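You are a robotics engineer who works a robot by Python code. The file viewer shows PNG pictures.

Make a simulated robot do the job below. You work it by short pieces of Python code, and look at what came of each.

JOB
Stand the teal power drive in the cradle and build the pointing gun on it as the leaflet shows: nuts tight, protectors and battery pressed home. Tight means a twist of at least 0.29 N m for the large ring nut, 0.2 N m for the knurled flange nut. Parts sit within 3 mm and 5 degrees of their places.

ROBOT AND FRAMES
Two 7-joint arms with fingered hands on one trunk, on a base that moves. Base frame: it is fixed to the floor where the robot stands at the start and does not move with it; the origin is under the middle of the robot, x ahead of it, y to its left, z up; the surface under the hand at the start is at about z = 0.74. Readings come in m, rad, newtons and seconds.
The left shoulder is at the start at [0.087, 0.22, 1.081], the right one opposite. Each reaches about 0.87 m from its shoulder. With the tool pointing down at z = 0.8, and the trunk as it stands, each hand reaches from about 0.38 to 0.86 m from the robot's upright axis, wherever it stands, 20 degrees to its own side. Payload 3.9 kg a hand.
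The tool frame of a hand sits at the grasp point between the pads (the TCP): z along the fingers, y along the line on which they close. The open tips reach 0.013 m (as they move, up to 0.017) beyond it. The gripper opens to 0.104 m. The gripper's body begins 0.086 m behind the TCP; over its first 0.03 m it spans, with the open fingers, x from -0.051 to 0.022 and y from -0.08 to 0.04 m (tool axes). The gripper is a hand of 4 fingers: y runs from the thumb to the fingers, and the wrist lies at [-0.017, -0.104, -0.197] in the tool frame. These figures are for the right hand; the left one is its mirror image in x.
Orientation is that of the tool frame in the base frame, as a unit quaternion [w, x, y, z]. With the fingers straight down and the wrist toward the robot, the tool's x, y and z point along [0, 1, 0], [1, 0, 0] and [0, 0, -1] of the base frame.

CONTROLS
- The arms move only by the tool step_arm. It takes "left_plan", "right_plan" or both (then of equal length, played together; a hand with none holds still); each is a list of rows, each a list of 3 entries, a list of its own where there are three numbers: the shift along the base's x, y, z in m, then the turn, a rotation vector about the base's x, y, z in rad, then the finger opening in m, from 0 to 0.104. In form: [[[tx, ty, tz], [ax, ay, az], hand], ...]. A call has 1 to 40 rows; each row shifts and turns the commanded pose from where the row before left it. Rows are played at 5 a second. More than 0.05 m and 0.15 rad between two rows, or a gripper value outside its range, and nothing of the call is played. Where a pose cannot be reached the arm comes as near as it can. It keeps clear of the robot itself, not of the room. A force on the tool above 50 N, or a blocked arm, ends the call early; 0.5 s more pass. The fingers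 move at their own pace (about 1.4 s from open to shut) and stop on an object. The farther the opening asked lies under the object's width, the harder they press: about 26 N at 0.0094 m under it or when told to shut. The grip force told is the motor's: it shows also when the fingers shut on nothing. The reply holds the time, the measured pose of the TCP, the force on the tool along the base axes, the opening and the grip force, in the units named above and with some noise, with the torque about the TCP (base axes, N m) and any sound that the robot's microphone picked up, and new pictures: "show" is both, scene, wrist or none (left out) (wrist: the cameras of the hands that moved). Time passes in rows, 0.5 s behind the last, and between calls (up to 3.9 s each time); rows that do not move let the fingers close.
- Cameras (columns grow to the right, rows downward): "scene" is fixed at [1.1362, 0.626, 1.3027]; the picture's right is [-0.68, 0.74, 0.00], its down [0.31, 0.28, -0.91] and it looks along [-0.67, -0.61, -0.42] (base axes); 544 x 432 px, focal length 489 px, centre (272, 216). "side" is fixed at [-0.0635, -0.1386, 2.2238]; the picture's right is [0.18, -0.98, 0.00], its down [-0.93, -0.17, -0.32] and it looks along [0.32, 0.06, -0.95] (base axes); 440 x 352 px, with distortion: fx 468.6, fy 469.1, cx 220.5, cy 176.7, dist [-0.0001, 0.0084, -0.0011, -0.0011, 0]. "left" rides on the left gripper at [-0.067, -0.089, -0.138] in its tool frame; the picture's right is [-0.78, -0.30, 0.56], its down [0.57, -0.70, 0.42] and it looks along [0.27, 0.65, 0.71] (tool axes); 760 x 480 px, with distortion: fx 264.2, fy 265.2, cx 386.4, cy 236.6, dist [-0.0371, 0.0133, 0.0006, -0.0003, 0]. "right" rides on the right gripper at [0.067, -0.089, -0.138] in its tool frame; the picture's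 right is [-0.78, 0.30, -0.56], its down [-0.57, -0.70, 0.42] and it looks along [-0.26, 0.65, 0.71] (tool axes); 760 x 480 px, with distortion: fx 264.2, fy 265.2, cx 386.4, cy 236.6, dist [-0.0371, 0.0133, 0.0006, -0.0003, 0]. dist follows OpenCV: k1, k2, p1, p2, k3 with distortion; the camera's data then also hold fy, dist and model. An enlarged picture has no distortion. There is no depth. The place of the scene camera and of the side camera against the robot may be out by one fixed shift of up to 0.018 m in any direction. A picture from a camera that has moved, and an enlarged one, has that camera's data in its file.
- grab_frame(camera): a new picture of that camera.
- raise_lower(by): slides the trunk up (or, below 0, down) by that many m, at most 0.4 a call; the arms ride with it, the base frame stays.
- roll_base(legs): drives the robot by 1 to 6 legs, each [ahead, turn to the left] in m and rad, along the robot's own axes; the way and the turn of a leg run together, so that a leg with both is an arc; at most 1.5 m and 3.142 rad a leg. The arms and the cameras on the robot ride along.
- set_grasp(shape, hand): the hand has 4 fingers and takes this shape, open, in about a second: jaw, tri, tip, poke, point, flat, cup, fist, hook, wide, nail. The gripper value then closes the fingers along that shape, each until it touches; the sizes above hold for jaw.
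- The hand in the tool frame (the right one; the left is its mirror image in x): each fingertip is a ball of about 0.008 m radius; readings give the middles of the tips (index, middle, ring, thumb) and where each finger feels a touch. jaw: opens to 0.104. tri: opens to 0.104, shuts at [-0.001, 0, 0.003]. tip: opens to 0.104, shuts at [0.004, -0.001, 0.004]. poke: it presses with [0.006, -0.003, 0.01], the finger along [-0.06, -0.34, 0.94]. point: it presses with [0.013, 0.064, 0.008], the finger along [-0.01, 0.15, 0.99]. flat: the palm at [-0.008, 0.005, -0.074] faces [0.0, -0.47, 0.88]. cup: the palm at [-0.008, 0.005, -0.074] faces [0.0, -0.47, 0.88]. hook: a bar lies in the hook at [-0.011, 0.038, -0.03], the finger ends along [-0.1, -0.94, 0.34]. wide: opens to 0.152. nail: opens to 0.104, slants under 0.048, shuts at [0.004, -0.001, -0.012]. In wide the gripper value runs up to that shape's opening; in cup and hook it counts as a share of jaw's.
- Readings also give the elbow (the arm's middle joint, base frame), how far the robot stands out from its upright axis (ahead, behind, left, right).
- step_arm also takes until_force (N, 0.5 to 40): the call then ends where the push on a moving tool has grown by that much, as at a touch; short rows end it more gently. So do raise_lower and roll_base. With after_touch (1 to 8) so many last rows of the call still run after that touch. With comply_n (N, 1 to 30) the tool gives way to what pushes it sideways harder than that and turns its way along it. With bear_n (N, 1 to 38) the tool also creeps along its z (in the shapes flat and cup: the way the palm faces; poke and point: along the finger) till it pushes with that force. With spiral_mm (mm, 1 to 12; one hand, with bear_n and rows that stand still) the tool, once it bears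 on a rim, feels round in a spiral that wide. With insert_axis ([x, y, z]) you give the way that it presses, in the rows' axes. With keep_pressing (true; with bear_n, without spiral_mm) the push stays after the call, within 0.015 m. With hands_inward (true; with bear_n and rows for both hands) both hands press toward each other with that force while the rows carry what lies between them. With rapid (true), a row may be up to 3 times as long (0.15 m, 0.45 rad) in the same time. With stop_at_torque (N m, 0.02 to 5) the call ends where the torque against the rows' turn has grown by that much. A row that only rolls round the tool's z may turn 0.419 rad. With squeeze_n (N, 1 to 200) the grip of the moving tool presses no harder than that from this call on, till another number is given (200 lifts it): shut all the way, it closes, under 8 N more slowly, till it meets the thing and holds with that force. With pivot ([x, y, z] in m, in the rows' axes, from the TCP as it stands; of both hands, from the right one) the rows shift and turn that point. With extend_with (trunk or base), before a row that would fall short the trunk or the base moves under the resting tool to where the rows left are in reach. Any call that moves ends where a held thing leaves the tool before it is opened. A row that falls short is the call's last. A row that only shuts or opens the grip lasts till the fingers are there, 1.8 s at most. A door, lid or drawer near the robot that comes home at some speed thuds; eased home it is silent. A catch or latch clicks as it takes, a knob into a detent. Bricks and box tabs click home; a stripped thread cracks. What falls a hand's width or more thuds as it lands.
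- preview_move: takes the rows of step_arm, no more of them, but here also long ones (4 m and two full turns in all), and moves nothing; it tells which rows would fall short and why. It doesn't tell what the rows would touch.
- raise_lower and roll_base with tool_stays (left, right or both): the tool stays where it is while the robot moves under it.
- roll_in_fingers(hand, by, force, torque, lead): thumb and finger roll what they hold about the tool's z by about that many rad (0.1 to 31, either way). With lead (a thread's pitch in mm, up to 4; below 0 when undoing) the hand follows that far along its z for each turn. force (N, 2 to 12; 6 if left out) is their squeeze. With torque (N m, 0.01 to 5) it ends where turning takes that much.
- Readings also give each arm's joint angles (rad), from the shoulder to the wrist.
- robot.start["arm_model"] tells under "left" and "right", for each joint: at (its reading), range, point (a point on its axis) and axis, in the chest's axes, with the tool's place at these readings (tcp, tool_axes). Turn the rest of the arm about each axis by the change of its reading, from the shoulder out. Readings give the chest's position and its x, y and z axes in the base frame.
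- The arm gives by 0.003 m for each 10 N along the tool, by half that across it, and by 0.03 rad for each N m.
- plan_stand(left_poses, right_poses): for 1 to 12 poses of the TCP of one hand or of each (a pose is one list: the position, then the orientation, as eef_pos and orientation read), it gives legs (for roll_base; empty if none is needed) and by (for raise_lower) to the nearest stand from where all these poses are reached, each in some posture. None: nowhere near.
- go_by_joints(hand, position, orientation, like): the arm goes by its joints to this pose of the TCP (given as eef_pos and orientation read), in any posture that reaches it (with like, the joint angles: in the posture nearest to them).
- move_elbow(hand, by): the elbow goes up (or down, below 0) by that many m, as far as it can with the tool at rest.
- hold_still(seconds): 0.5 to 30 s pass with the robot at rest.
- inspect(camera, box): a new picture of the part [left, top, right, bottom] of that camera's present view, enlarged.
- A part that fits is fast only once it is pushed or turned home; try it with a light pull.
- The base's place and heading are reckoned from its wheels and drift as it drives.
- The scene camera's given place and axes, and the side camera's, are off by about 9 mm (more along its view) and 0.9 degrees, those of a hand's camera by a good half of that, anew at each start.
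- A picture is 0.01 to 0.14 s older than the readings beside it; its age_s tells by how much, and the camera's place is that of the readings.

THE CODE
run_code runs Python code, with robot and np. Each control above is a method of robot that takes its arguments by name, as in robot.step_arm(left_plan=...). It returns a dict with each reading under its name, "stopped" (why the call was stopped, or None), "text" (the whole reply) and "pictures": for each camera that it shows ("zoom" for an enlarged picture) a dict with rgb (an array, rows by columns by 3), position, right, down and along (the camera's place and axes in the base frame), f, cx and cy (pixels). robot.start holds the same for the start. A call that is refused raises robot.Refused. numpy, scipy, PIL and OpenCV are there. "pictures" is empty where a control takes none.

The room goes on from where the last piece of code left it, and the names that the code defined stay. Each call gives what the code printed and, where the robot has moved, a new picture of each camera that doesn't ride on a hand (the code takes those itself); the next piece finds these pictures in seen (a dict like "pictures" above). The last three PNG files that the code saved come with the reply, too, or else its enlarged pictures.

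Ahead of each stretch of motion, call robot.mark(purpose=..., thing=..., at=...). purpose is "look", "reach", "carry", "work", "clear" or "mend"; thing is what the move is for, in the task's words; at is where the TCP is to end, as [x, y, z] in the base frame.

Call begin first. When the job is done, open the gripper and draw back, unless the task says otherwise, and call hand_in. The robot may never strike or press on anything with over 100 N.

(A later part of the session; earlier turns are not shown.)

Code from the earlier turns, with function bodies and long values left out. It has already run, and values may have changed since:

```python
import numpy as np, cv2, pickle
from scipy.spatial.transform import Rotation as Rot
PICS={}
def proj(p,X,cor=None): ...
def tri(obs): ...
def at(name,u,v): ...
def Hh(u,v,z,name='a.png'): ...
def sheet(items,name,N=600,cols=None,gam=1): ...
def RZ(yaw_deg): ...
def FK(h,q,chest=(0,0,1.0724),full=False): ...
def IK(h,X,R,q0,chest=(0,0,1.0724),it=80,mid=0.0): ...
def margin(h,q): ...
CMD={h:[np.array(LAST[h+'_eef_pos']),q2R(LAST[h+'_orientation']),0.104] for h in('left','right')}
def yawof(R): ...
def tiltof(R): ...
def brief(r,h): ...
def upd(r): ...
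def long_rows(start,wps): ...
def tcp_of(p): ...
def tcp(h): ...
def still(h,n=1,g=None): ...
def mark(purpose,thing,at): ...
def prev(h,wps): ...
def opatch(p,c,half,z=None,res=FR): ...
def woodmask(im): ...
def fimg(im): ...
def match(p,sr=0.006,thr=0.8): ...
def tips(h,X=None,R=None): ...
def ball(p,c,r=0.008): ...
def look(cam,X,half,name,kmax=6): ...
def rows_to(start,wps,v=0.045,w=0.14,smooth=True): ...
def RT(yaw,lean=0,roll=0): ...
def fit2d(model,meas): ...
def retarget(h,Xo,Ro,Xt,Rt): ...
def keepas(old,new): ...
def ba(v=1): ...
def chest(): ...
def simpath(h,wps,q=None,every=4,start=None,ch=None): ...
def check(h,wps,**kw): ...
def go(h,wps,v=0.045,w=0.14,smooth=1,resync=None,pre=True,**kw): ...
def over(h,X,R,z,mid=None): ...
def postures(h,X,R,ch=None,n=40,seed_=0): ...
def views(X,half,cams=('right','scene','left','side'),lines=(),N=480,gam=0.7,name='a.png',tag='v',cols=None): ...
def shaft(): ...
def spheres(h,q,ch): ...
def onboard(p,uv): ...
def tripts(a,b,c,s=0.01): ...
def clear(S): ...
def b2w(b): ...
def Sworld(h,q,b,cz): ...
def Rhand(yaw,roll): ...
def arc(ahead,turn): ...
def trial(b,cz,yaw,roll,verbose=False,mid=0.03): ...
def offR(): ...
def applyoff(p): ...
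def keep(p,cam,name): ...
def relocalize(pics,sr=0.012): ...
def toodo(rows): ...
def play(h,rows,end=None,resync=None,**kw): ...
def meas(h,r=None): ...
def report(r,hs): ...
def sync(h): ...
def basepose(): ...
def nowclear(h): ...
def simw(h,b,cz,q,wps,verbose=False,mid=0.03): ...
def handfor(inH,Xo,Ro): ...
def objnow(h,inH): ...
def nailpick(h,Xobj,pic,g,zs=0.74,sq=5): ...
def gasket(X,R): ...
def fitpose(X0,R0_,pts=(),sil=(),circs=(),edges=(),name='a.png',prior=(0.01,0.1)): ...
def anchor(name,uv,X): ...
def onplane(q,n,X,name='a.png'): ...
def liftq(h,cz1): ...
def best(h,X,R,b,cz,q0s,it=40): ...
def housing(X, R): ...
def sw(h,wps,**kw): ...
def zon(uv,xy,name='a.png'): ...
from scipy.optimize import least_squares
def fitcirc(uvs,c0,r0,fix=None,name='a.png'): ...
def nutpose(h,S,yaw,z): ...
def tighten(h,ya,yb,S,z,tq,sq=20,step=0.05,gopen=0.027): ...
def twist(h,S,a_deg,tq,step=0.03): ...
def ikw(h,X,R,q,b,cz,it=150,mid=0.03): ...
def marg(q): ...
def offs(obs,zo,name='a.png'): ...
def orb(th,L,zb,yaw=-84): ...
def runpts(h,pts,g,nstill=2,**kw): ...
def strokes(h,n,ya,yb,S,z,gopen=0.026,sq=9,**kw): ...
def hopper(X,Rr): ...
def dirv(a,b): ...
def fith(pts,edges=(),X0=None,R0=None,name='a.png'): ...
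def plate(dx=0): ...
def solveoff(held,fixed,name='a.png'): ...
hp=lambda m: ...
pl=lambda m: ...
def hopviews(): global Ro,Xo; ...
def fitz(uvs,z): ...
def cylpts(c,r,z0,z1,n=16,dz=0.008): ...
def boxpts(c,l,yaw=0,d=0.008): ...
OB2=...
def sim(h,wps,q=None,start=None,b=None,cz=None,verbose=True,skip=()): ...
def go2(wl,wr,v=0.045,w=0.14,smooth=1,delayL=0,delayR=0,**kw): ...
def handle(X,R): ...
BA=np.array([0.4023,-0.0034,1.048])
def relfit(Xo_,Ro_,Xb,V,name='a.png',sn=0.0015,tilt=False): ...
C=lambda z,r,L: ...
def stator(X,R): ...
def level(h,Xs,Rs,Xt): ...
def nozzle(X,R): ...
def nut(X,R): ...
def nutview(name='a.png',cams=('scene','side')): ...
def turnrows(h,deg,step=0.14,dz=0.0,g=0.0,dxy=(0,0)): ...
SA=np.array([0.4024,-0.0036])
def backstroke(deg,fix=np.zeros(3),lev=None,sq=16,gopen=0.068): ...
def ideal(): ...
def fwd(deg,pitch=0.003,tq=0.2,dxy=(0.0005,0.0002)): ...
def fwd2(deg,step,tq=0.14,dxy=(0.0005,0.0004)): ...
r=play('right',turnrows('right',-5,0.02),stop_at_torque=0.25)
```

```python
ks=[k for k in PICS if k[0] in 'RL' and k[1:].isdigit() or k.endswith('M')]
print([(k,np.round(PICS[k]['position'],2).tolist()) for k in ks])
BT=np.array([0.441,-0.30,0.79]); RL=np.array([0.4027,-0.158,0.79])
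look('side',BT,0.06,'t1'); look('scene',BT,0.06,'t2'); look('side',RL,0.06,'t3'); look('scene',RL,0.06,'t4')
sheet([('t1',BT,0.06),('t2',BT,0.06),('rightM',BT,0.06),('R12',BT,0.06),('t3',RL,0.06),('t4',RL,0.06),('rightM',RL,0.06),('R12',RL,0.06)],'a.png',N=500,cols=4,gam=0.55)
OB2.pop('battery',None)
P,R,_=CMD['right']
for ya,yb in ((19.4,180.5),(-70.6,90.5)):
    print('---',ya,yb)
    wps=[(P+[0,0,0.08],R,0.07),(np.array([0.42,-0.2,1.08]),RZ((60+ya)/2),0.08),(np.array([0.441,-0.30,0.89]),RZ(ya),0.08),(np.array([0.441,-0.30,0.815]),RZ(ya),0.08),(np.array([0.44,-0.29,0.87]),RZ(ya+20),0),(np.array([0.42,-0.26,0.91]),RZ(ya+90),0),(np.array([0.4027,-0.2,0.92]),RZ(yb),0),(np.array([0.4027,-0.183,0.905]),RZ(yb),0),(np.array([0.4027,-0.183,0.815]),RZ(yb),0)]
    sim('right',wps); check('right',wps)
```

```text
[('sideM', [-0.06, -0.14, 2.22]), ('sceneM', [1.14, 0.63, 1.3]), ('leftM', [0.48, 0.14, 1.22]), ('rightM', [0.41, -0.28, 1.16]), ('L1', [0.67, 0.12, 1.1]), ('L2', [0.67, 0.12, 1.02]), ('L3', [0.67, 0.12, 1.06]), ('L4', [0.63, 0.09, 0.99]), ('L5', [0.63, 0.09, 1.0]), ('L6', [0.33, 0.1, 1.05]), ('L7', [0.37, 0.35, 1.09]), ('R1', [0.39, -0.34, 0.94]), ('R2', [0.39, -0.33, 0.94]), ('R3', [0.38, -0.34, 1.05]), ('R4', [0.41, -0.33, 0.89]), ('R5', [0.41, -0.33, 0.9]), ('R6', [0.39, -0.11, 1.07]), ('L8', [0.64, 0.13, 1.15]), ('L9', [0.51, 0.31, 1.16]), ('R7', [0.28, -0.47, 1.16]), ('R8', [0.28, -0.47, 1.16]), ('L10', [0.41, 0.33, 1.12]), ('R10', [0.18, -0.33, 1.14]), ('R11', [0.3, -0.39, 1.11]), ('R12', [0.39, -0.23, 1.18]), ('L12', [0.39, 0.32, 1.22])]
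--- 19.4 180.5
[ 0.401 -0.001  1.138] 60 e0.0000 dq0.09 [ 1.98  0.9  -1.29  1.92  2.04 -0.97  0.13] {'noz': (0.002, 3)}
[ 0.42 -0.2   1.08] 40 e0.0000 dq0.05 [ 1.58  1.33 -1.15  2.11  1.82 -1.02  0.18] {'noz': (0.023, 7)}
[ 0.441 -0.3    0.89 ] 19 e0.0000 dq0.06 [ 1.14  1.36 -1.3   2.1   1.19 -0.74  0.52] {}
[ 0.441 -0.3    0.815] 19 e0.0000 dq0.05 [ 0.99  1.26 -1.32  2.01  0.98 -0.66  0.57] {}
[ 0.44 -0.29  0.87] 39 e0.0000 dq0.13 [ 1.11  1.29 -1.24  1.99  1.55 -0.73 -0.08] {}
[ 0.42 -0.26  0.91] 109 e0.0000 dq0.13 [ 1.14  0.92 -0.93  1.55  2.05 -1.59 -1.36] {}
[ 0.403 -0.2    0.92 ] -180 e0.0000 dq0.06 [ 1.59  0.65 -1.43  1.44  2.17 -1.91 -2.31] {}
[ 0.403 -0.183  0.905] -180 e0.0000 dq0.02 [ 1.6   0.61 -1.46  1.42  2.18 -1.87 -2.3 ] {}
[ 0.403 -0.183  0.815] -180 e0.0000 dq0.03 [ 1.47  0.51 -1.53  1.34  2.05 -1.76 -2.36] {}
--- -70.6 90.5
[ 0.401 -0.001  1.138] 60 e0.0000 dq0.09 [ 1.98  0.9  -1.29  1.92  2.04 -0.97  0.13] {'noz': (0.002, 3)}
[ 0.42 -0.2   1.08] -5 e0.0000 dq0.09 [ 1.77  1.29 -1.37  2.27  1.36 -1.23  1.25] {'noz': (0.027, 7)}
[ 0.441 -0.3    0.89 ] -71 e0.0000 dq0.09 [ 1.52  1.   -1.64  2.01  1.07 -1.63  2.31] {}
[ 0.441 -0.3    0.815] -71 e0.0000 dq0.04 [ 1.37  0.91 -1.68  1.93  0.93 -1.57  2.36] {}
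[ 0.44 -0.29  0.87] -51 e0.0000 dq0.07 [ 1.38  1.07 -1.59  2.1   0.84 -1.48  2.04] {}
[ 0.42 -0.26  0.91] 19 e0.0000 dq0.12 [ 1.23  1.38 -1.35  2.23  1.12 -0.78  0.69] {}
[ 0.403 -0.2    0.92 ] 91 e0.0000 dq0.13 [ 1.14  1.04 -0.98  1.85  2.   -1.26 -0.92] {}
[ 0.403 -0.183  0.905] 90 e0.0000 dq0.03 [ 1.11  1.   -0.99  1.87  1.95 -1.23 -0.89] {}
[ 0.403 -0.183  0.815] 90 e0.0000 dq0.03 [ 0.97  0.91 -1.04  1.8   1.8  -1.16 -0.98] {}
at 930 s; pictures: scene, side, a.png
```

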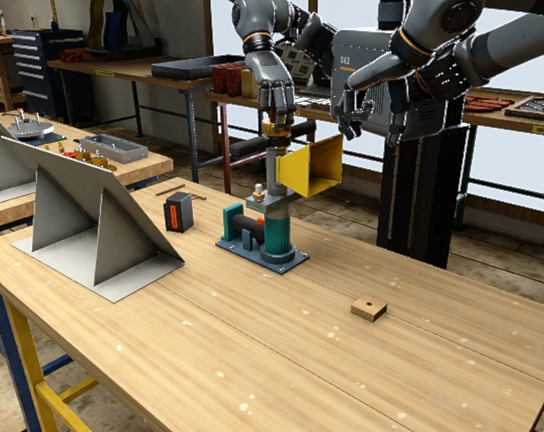

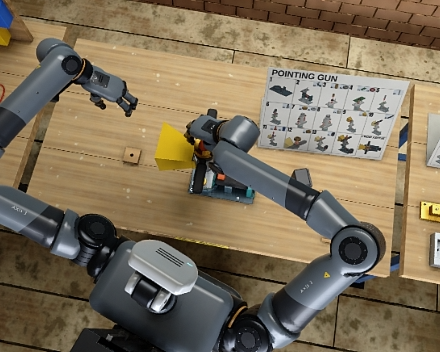

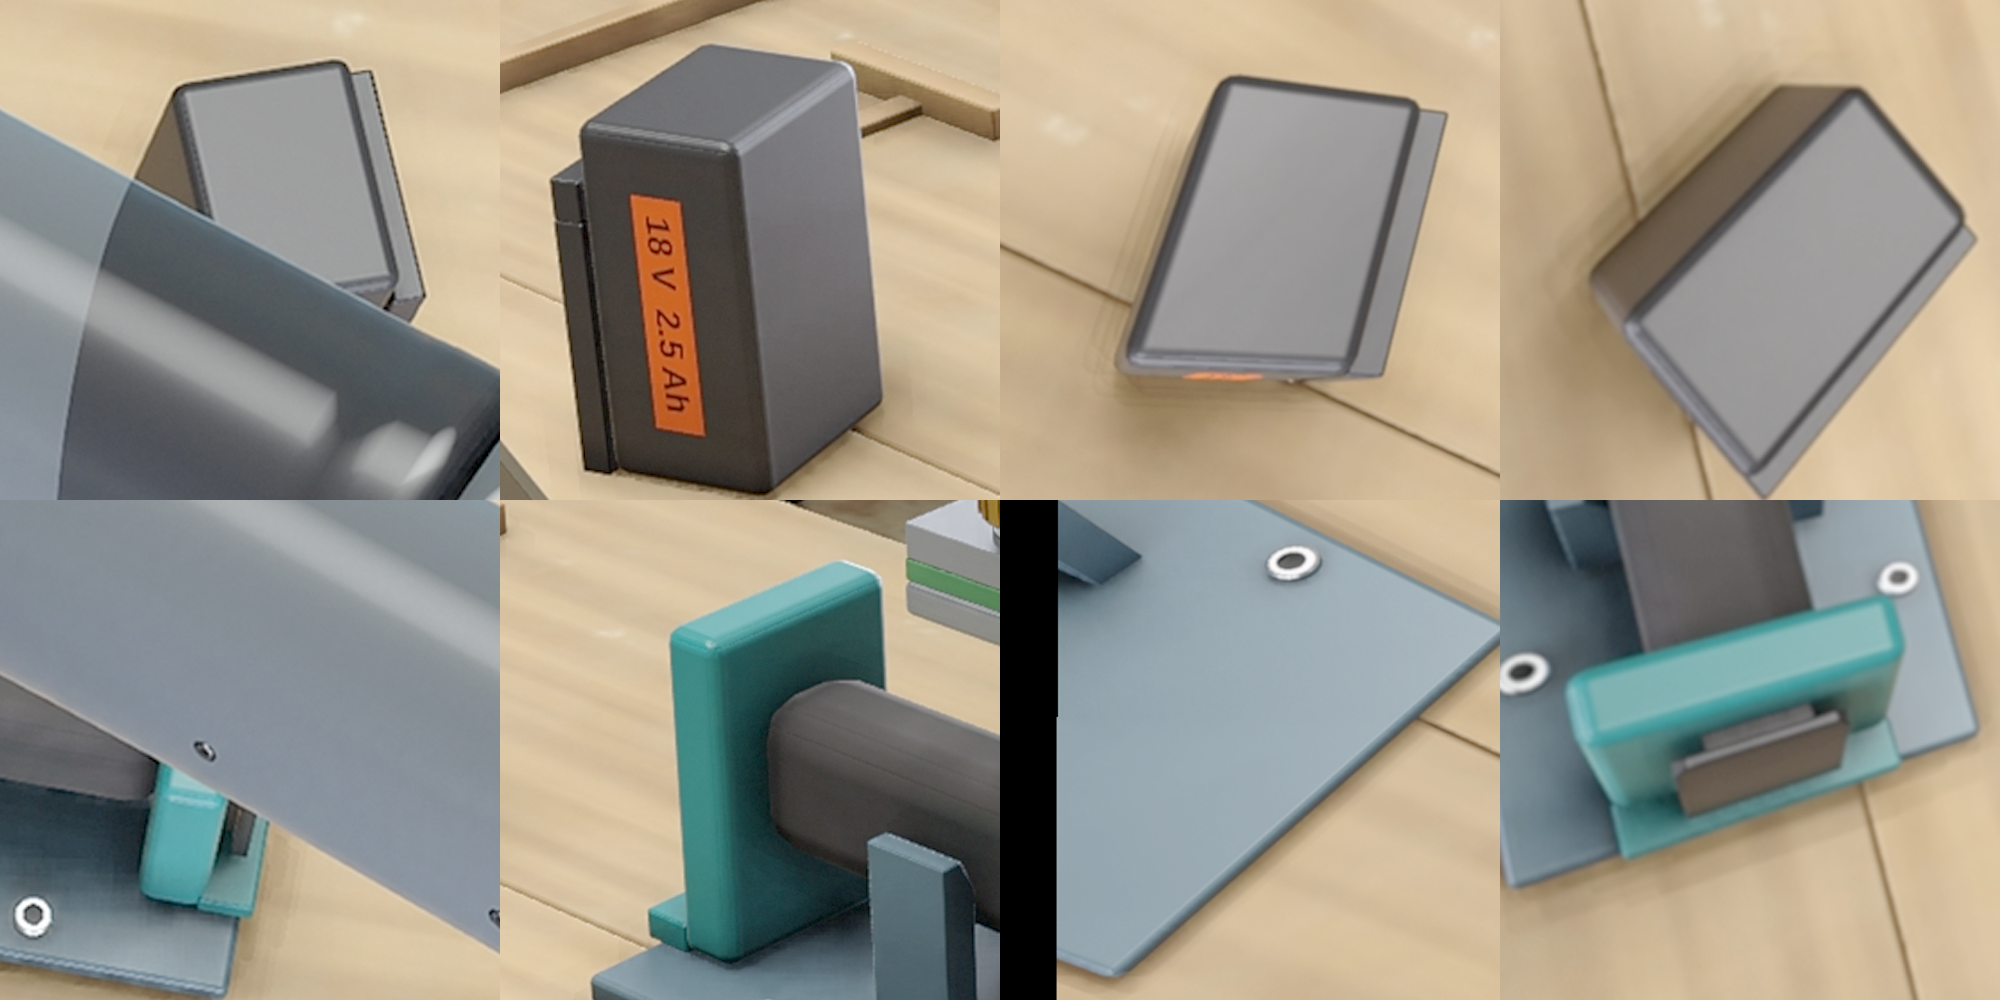

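```python
sheet([('R7',BT,0.06),('R10',BT,0.06),('R11',BT,0.06),('R7',RL,0.06),('R10',RL,0.06),('R11',RL,0.06)],'a.png',N=660,cols=3,gam=0.5)
```

```text
at 930 s; pictures: a.png
```

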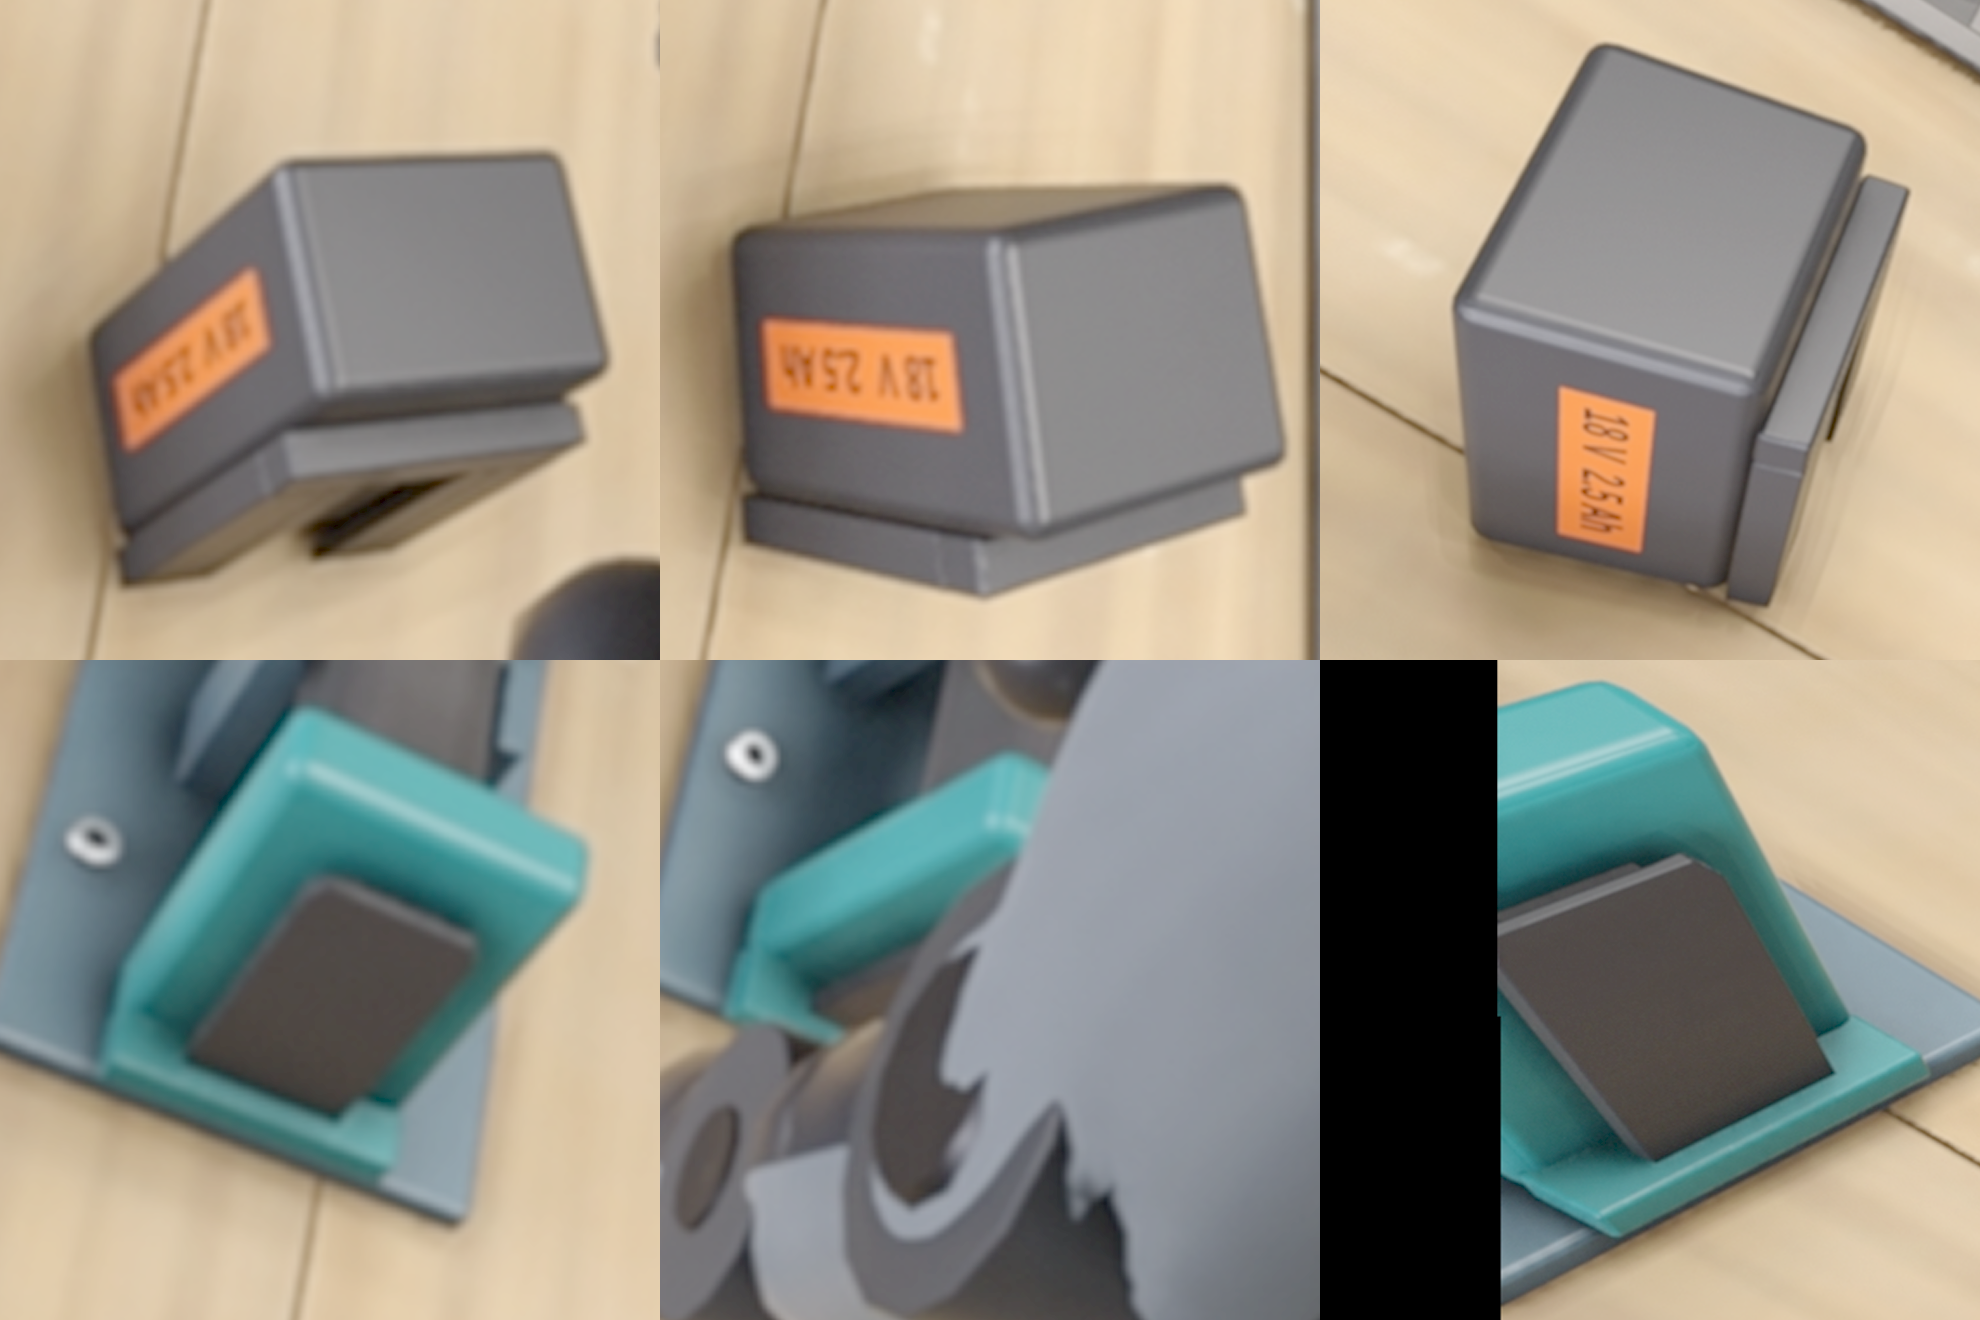

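```python
def TT(*uvs):
    X,e=tri([at('a.png',*uv) for uv in uvs]); return X.round(4),e.round(1)
print('slot top outer near',TT((292,478),(985,597),(1808,447)))
print('slot top outer far',TT((585,438),(1245,513),(1910,190)))
print('slot bottom outer near',TT((123,585),(745,543),(1770,604)))
print('slot bottom inner near',TT((120,548),(745,495),(1728,597)))
print('slot top inner near',TT((285,432),(980,540),(1760,432)))
for uv in [(123,585),(213,575),(315,555),(388,548),(312,530),(120,548)]: print(uv,Hh(*uv,0.74).round(4))
print('cap bottom',TT((265,497),(945,587),(1802,473)))
print('rail BL',TT((190,1058),(1655,1161)),'BR',TT((338,1117),(1833,1074)))
print('rail top right outer',TT((468,950),(1690,868)),'chamfer low',TT((473,968),(1724,881)))
print('ledge outer L',TT((105,1065),(1605,1218)),'R',TT((388,1160),(1922,1057)))
print('foot face bottom R',TT((398,1103),(1847,1020)))
print('rail back R', TT((470,933),(1685,855)))
```

```text
slot top outer near (array([ 0.4271, -0.3385,  0.8158]), array([0.5, 0.8, 0.6]))
slot top outer far (array([ 0.4803, -0.319 ,  0.8165]), array([0.5, 0.3, 0.8]))
slot bottom outer near (array([ 0.427 , -0.3387,  0.7414]), array([0.5, 0.2, 0.6]))
slot bottom inner near (array([ 0.4247, -0.3318,  0.7414]), array([0.9, 0.5, 1.3]))
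slot top inner near (array([ 0.4246, -0.3314,  0.8163]), array([0.4, 0.7, 0.5]))
(123, 585) [ 0.428  -0.3379  0.74  ]
(213, 575) [ 0.4451 -0.3322  0.74  ]
(315, 555) [ 0.4654 -0.3237  0.74  ]
(388, 548) [ 0.4808 -0.3188  0.74  ]
(312, 530) [ 0.464  -0.3189  0.74  ]
(120, 548) [ 0.4261 -0.3312  0.74  ]
cap bottom (array([ 0.4276, -0.3384,  0.8042]), array([0.4, 0.7, 0.6]))
rail BL (array([ 0.3786, -0.1863,  0.7923]), array([1.2, 1.2])) BR (array([ 0.4075, -0.1841,  0.7892]), array([1.1, 1.1]))
rail top right outer (array([ 0.4131, -0.1674,  0.8248]), array([1.2, 1.2])) chamfer low (array([ 0.4124, -0.1753,  0.8298]), array([1.3, 1.3]))
ledge outer L (array([ 0.3729, -0.1709,  0.761 ]), array([0.3, 0.3])) R (array([ 0.4193, -0.1872,  0.787 ]), array([0.6, 0.6]))
foot face bottom R (array([ 0.4178, -0.1764,  0.7895]), array([1.3, 1.3]))
rail back R (array([ 0.4062, -0.1808,  0.8439]), array([0.6, 0.6]))
at 930 s; pictures: none, as the robot has not moved
```

```python
P,R,_=CMD['right']
mark('clear','large ring nut',P+[0,0,0.085])
r=play('right',[[[0,0,0],[0,0,0],0.07]],squeeze_n=20)
r=go('right',[(P+[0,-0.001,0.025],R,0.07,0.013),(P+[0,-0.001,0.085],R,0.07,0.03)],smooth=0,pre=False)
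BY=20.0; BC=np.array([0.4428,-0.3018,0.831])
WR=[(np.array([0.41,-0.12,1.135]),RZ(48),0.08),(np.array([0.435,-0.27,0.97]),RZ(26),0.082),(np.array([BC[0],BC[1],0.868]),RZ(BY),0.082,0.035)]
sim('right',WR)
mark('reach','battery',WR[-1][0])
r=go('right',WR)
views(RL+[0,0,0.005],0.055,cams=('right','side','scene'),N=660,gam=0.55)
views(BC-[0,0,0.02],0.065,cams=('right','side','scene'),N=660,gam=0.55,name='b.png',tag='w')
views(BA+[0,0,-0.03],0.135,cams=('scene','side'),lines=handle(np.array([BA[0],BA[1],1.0132]),Rot.from_euler('z',0.5,degrees=True))[4:5],N=800,cols=2,gam=0.6,name='c.png',tag='x')
```

```text
right t 931.4 pos [ 0.402  -0.0026  1.0567] yaw 59.6 tilt [-0.1  0.1] -cmd [ 0.7 -1.1 -1.3] F [0.6, 0.8, -0.3] T [-0.01, -0.03, 0.01] open 0.07 grip 0.0 q [ 2.11  0.89 -1.61  2.03  2.04 -0.66  0.14]
    right_mean force: [-0.01, 1.31, 0.6]
right t 932.8 pos [ 0.4014 -0.0013  1.1418] yaw 59.6 tilt [-0.2  0.1] -cmd [ 0.1  1.1 -1.1] F [0.4, 0.2, 1.2] T [0.02, 0.0, 0.0] open 0.0701 grip 0.0 q [ 2.17  0.92 -1.48  1.9   2.21 -0.86  0.06]
[ 0.41  -0.12   1.135] 48 e0.0000 dq0.07 [ 1.87  1.19 -1.27  2.04  2.   -1.02  0.16] {'noz': (0.038, 8)}
[ 0.435 -0.27   0.97 ] 26 e0.0000 dq0.05 [ 1.39  1.41 -1.33  2.15  1.47 -0.81  0.38] {}
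[ 0.443 -0.302  0.868] 20 e0.0000 dq0.06 [ 1.15  1.33 -1.36  2.07  1.15 -0.69  0.53] {}
right t 935.8 pos [ 0.4424 -0.3014  0.8677] yaw 19.3 tilt [ 0.4 -0. ] -cmd [-0.4  0.4 -0.3] F [-0.6, -0.7, -0.7] T [0.01, 0.0, 0.04] open 0.0815 grip 0.1 q [ 1.71  1.32 -2.04  2.07  1.09 -0.4   0.78]
at 936 s; pictures: scene, side, a.png, b.png, c.png
```

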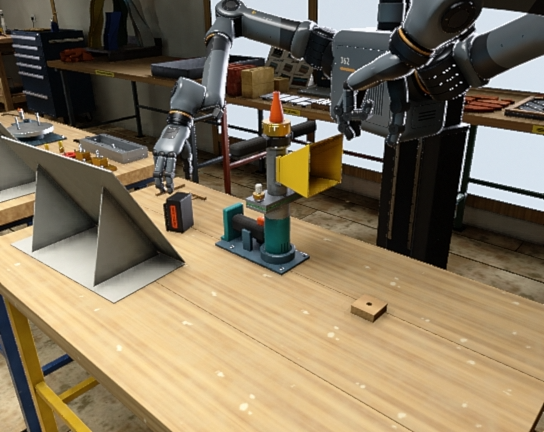

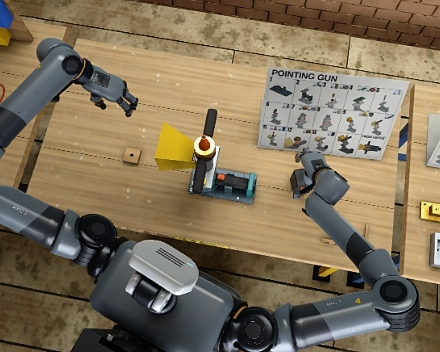

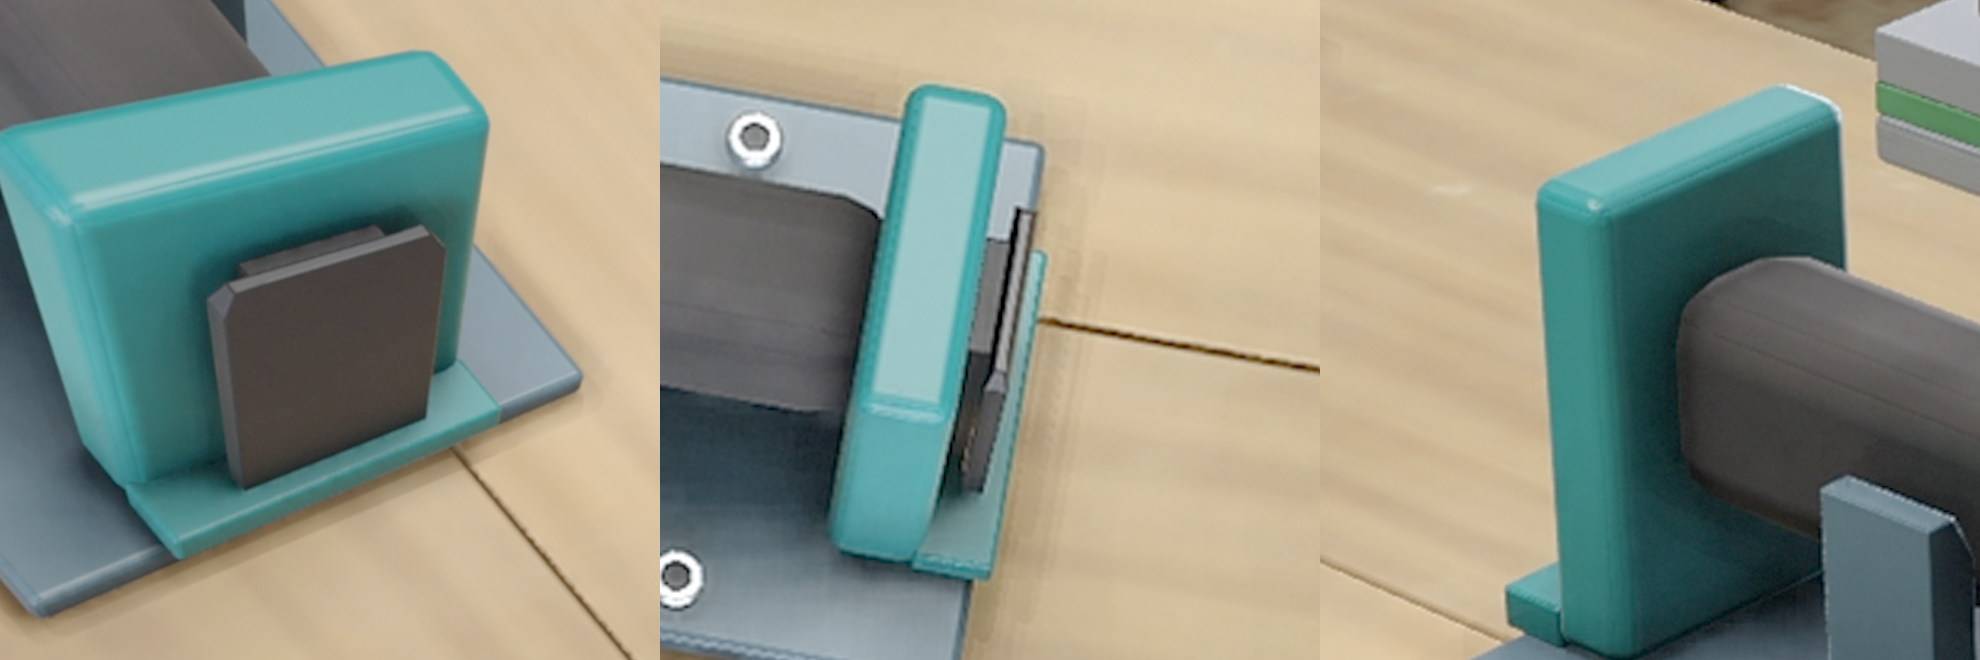

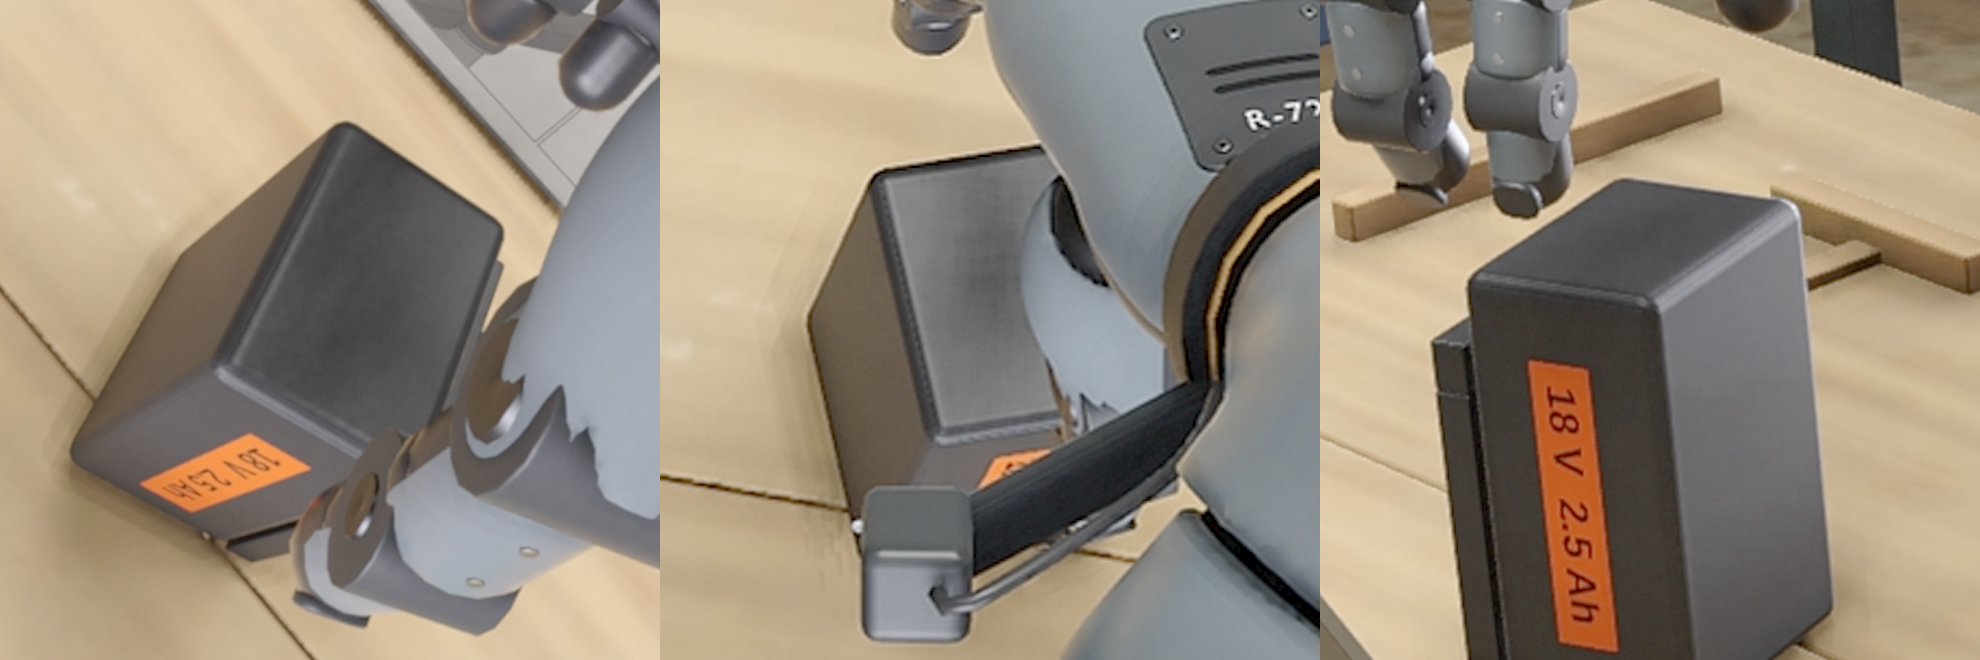

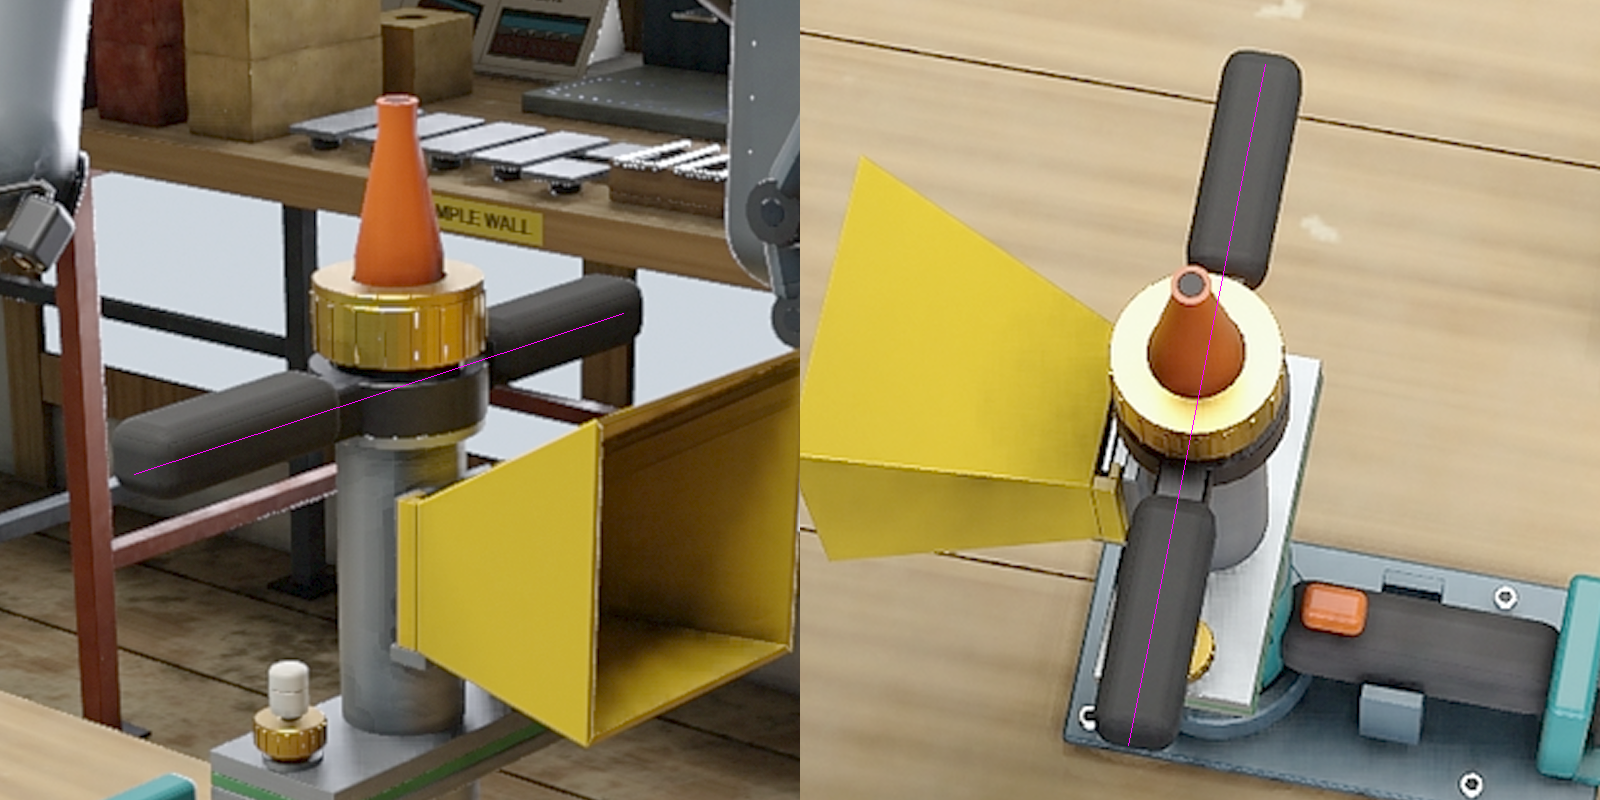

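```python
RT=np.array([0.4027,-0.161,0.785])
look('right',RT,0.036,'r1'); look('side',RT,0.036,'r2'); look('right',RT,0.055,'r3')
sheet([('r1',RT,0.034),('r2',RT,0.036)],'a.png',N=1000,gam=0.5)
```

```text
at 936 s; pictures: a.png
```

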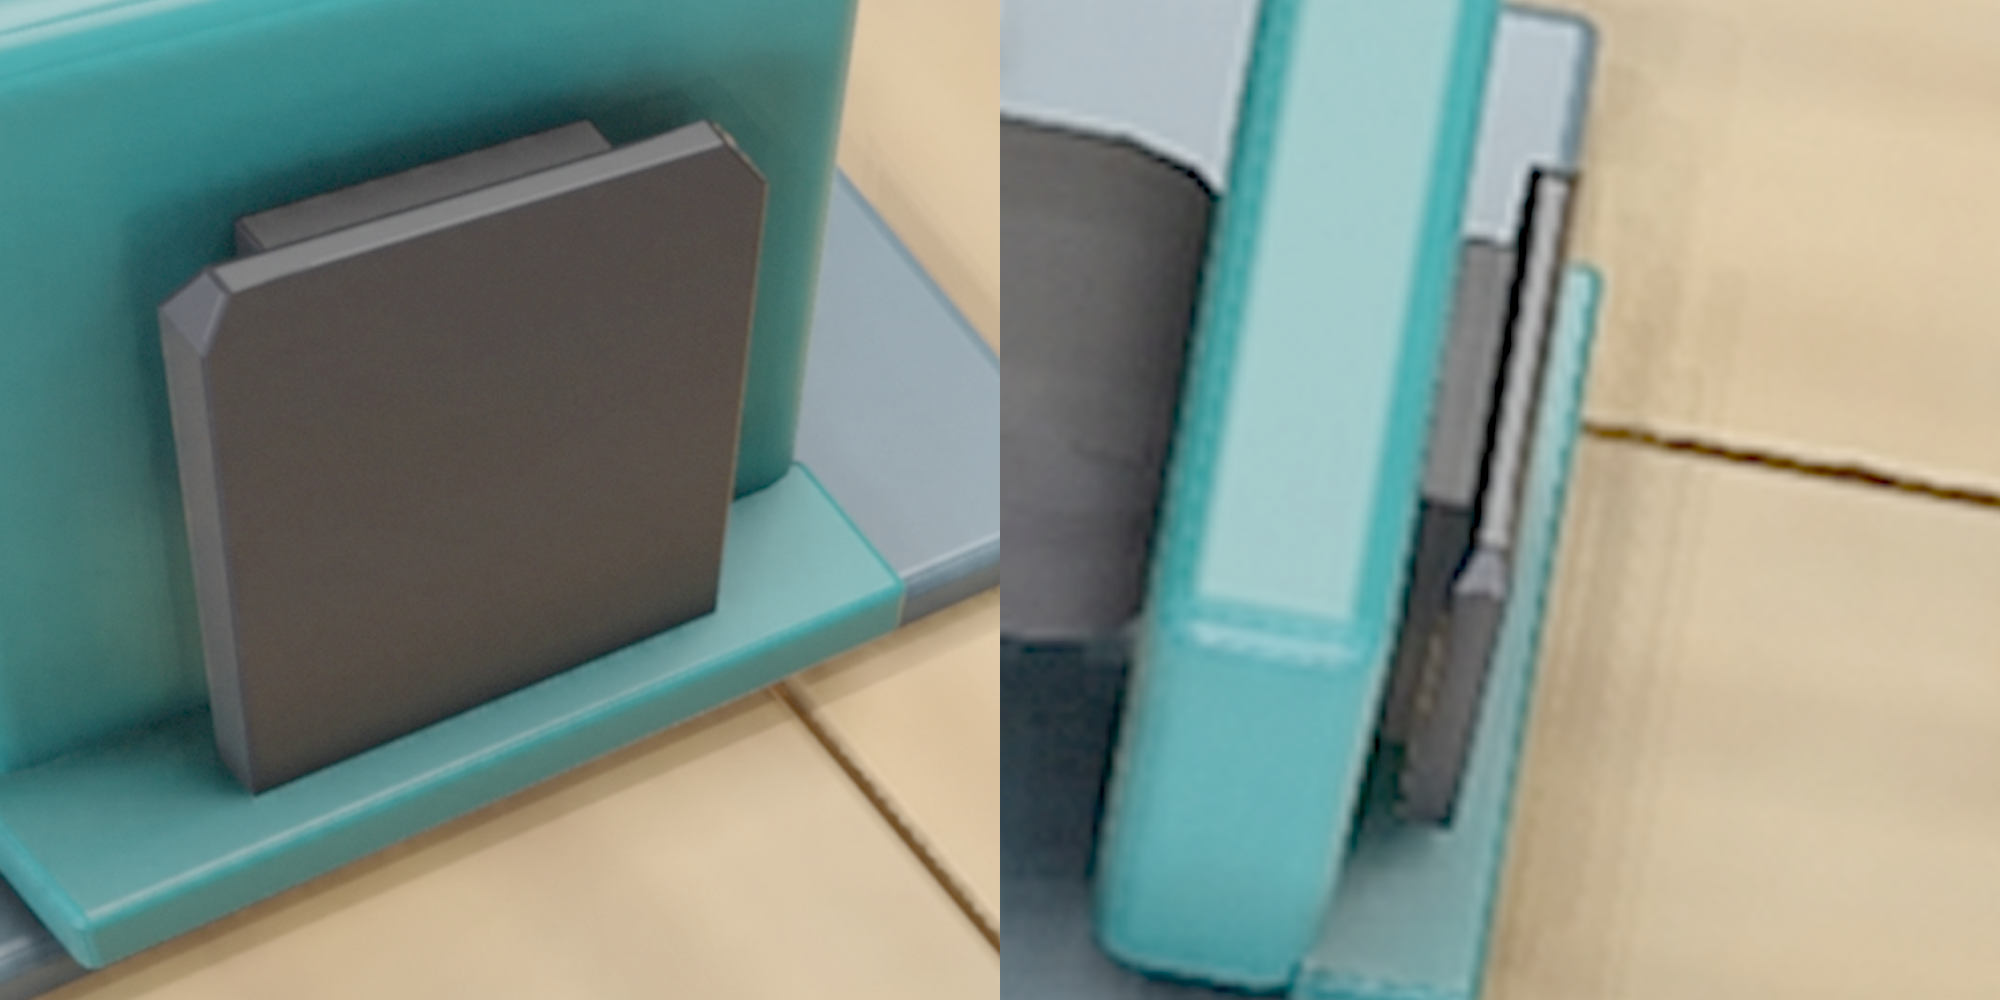

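```python
names=['X','Y','Z','psi','w','s1','s2','h1','h','wt','s1t','s2t','ww','hw','wl','sl','dx','dy','dz']
x0=np.array([0.4027,-0.152,0.757,0,0.018,0.0045,0.008,0.046,0.05,0.016,0.0055,0.0075,0.012,0.046,0.033,0.013,0,0,0])
def rp(x):
    d=dict(zip(names,x)); g=lambda k:d[k]
    w,s1,s2,h1,h,wt,s1t,s2t,ww,hw,wl,sl=[d[k] for k in names[4:16]]
    Rr_=[((-w,s2,0),(256,794)),((w,s2,0),(716,611)),((-w,s1,0),(220,755)),((-w,s2,h1),(207,358)),((w,s2,h1),(768,183)),((-w,s1,h1),(160,310)),((-wt,s2t,h),(233,293)),((wt,s2t,h),(728,145)),((-wt,s1t,h),(210,268)),((wt,s1t,h),(706,122)),((-ww,0,hw),(237,218)),((ww,0,hw),(587,122)),((-wl,sl,0),(86,926)),((wl,sl,0),(905,582)),((wl,0,0),(801,461))]
    Sd=[((-w,s2,0),(1450,826)),((-w,s1,0),(1405,820)),((-w,s2,h1),(1503,598)),((-w,s1,h1),(1455,591)),((w,s1,h1),(1533,167)),((-wt,s1t,h),(1481,545)),((-wt,s2t,h),(1506,549)),((wt,s1t,h),(1542,176)),((wt,s2t,h),(1567,180)),((-ww,0,hw),(1422,499)),((ww,0,hw),(1462,243)),((wl,sl,0),(1605,270))]
    Rz=Rot.from_euler('z',d['psi']); O=np.array(x[:3]); o=[]
    for L,sh in((Rr_,x[16:19]),(Sd,np.zeros(3))):
        for m,uv in L:
            P,q=at('a.png',*uv); o+=list(proj(P,O+sh+Rz.apply([m[0],-m[1],m[2]]))[0]-q)
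    return np.array(o)
s=least_squares(lambda x:np.concatenate([rp(x)/3,x[16:19]/0.0012]),x0,x_scale=1e-3)
print({k:round(v*(1e3 if k!='psi' else 57.3),2) for k,v in zip(names,s.x)}); print(rp(s.x).round(0))
RF=dict(zip(names,s.x))
print('ledge by scene',zon((1508,590),(0.4027+0.033,-0.166),name='b.png') if 0 else '')
```

```text
{'X': np.float64(402.03), 'Y': np.float64(-154.46), 'Z': np.float64(757.73), 'psi': np.float64(0.2), 'w': np.float64(15.92), 's1': np.float64(4.1), 's2': np.float64(7.71), 'h1': np.float64(56.81), 'h': np.float64(61.07), 'wt': np.float64(13.79), 's1t': np.float64(4.97), 's2t': np.float64(6.84), 'ww': np.float64(9.69), 'hw': np.float64(56.64), 'wl': np.float64(28.31), 'sl': np.float64(11.91), 'dx': np.float64(0.13), 'dy': np.float64(0.55), 'dz': np.float64(-0.02)}
[-3. -1. -2. -5. -1. -1. -3.  1. -2. -0.  2.  0. -1.  1. -1. -1.  0.  0.  2. -1.  1.  3. -1. -2.  2. -1.  0.  1.  8.  7.  3.  2. -1. -1.  7. -0.  4. -2. -3.
 -0. -1. -0.  1.  0. -0.  2.  1.  3. -7. -2. -3. -3. -1.  1.]
ledge by scene
at 936 s; pictures: none, as the robot has not moved
```

```python
RO=np.array([0.4020,-0.1543,0.7577]); RY=Rot.from_euler('z',0.2,degrees=True)
def dens(l,n=5): return np.vstack([np.linspace(l[i],l[i+1],n) for i in range(len(l)-1)])
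def battery(X,R,bw=0.028,bd=0.0474,bh=0.091):
    L=[]
    for z in (0,bh): L.append(np.array([[-bw,-0.0074,z],[bw,-0.0074,z],[bw,-bd,z],[-bw,-bd,z],[-bw,-0.0074,z]]))
    for s in(-1,1):
        L.append(np.array([[s*bw,-bd,0],[s*bw,-bd,bh]])); L.append(np.array([[s*0.028,-0.0074,0],[s*0.028,0,0],[s*0.028,0,0.0755],[s*0.028,-0.0074,0.0755]]))
        L.append(np.array([[s*0.028,0,0],[s*0.0104,0,0],[s*0.0104,0,0.0635]]))
    L.append(np.array([[-0.028,0,0.0755],[0.028,0,0.0755]]))
    return [X+R.apply(dens(l)) for l in L]
def rail():
    w,s1,s2,h1,h,wt,s1t,s2t,ww,hw,wl,sl=[RF[k] for k in names[4:16]]
    L=[np.array([[-w,-s2,0],[-w,-s2,h1],[-wt,-s2t,h],[wt,-s2t,h],[w,-s2,h1],[w,-s2,0]]),np.array([[-w,-s1,0],[-w,-s1,h1],[-wt,-s1t,h],[wt,-s1t,h],[w,-s1,h1],[w,-s1,0]]),np.array([[-wl,0,0],[-wl,-sl,0],[wl,-sl,0],[wl,0,0]])]
    return [RO+RY.apply(dens(l)) for l in L]
B0=np.array([0.4537,-0.3288,0.74]); RB=Rot.from_euler('z',-160,degrees=True)
look('right',BC-[0,0,0.03],0.065,'wright'); look('scene',BC-[0,0,0.045],0.06,'wscene')
sheet([('wright',BC-[0,0,0.03],0.06,battery(B0,RB)),('wscene',BC-[0,0,0.045],0.06,battery(B0,RB)),('wside',BC-[0,0,0.02],0.06,battery(B0,RB))],'a.png',N=660,gam=0.5)
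```

```text
at 936 s; pictures: a.png
```

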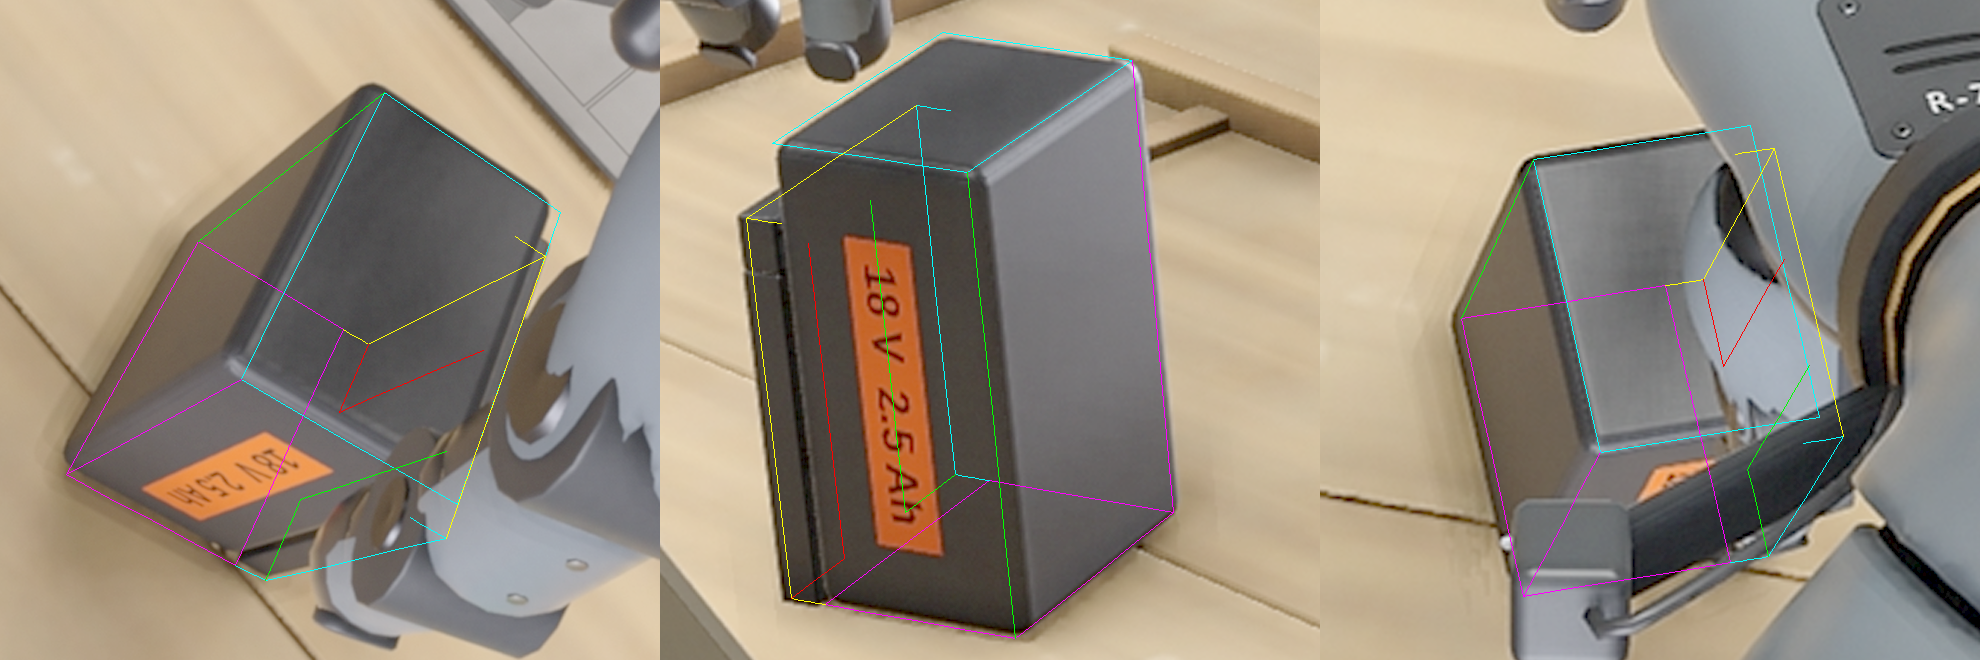

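```python
sheet([('wright',BC-[0,0,0.03],0.06),('wscene',BC-[0,0,0.045],0.06),('R11',BT,0.06),('R7',BT,0.06)],'a.png',N=1000,cols=2,gam=0.5)
```

```text
at 936 s; pictures: a.png
```

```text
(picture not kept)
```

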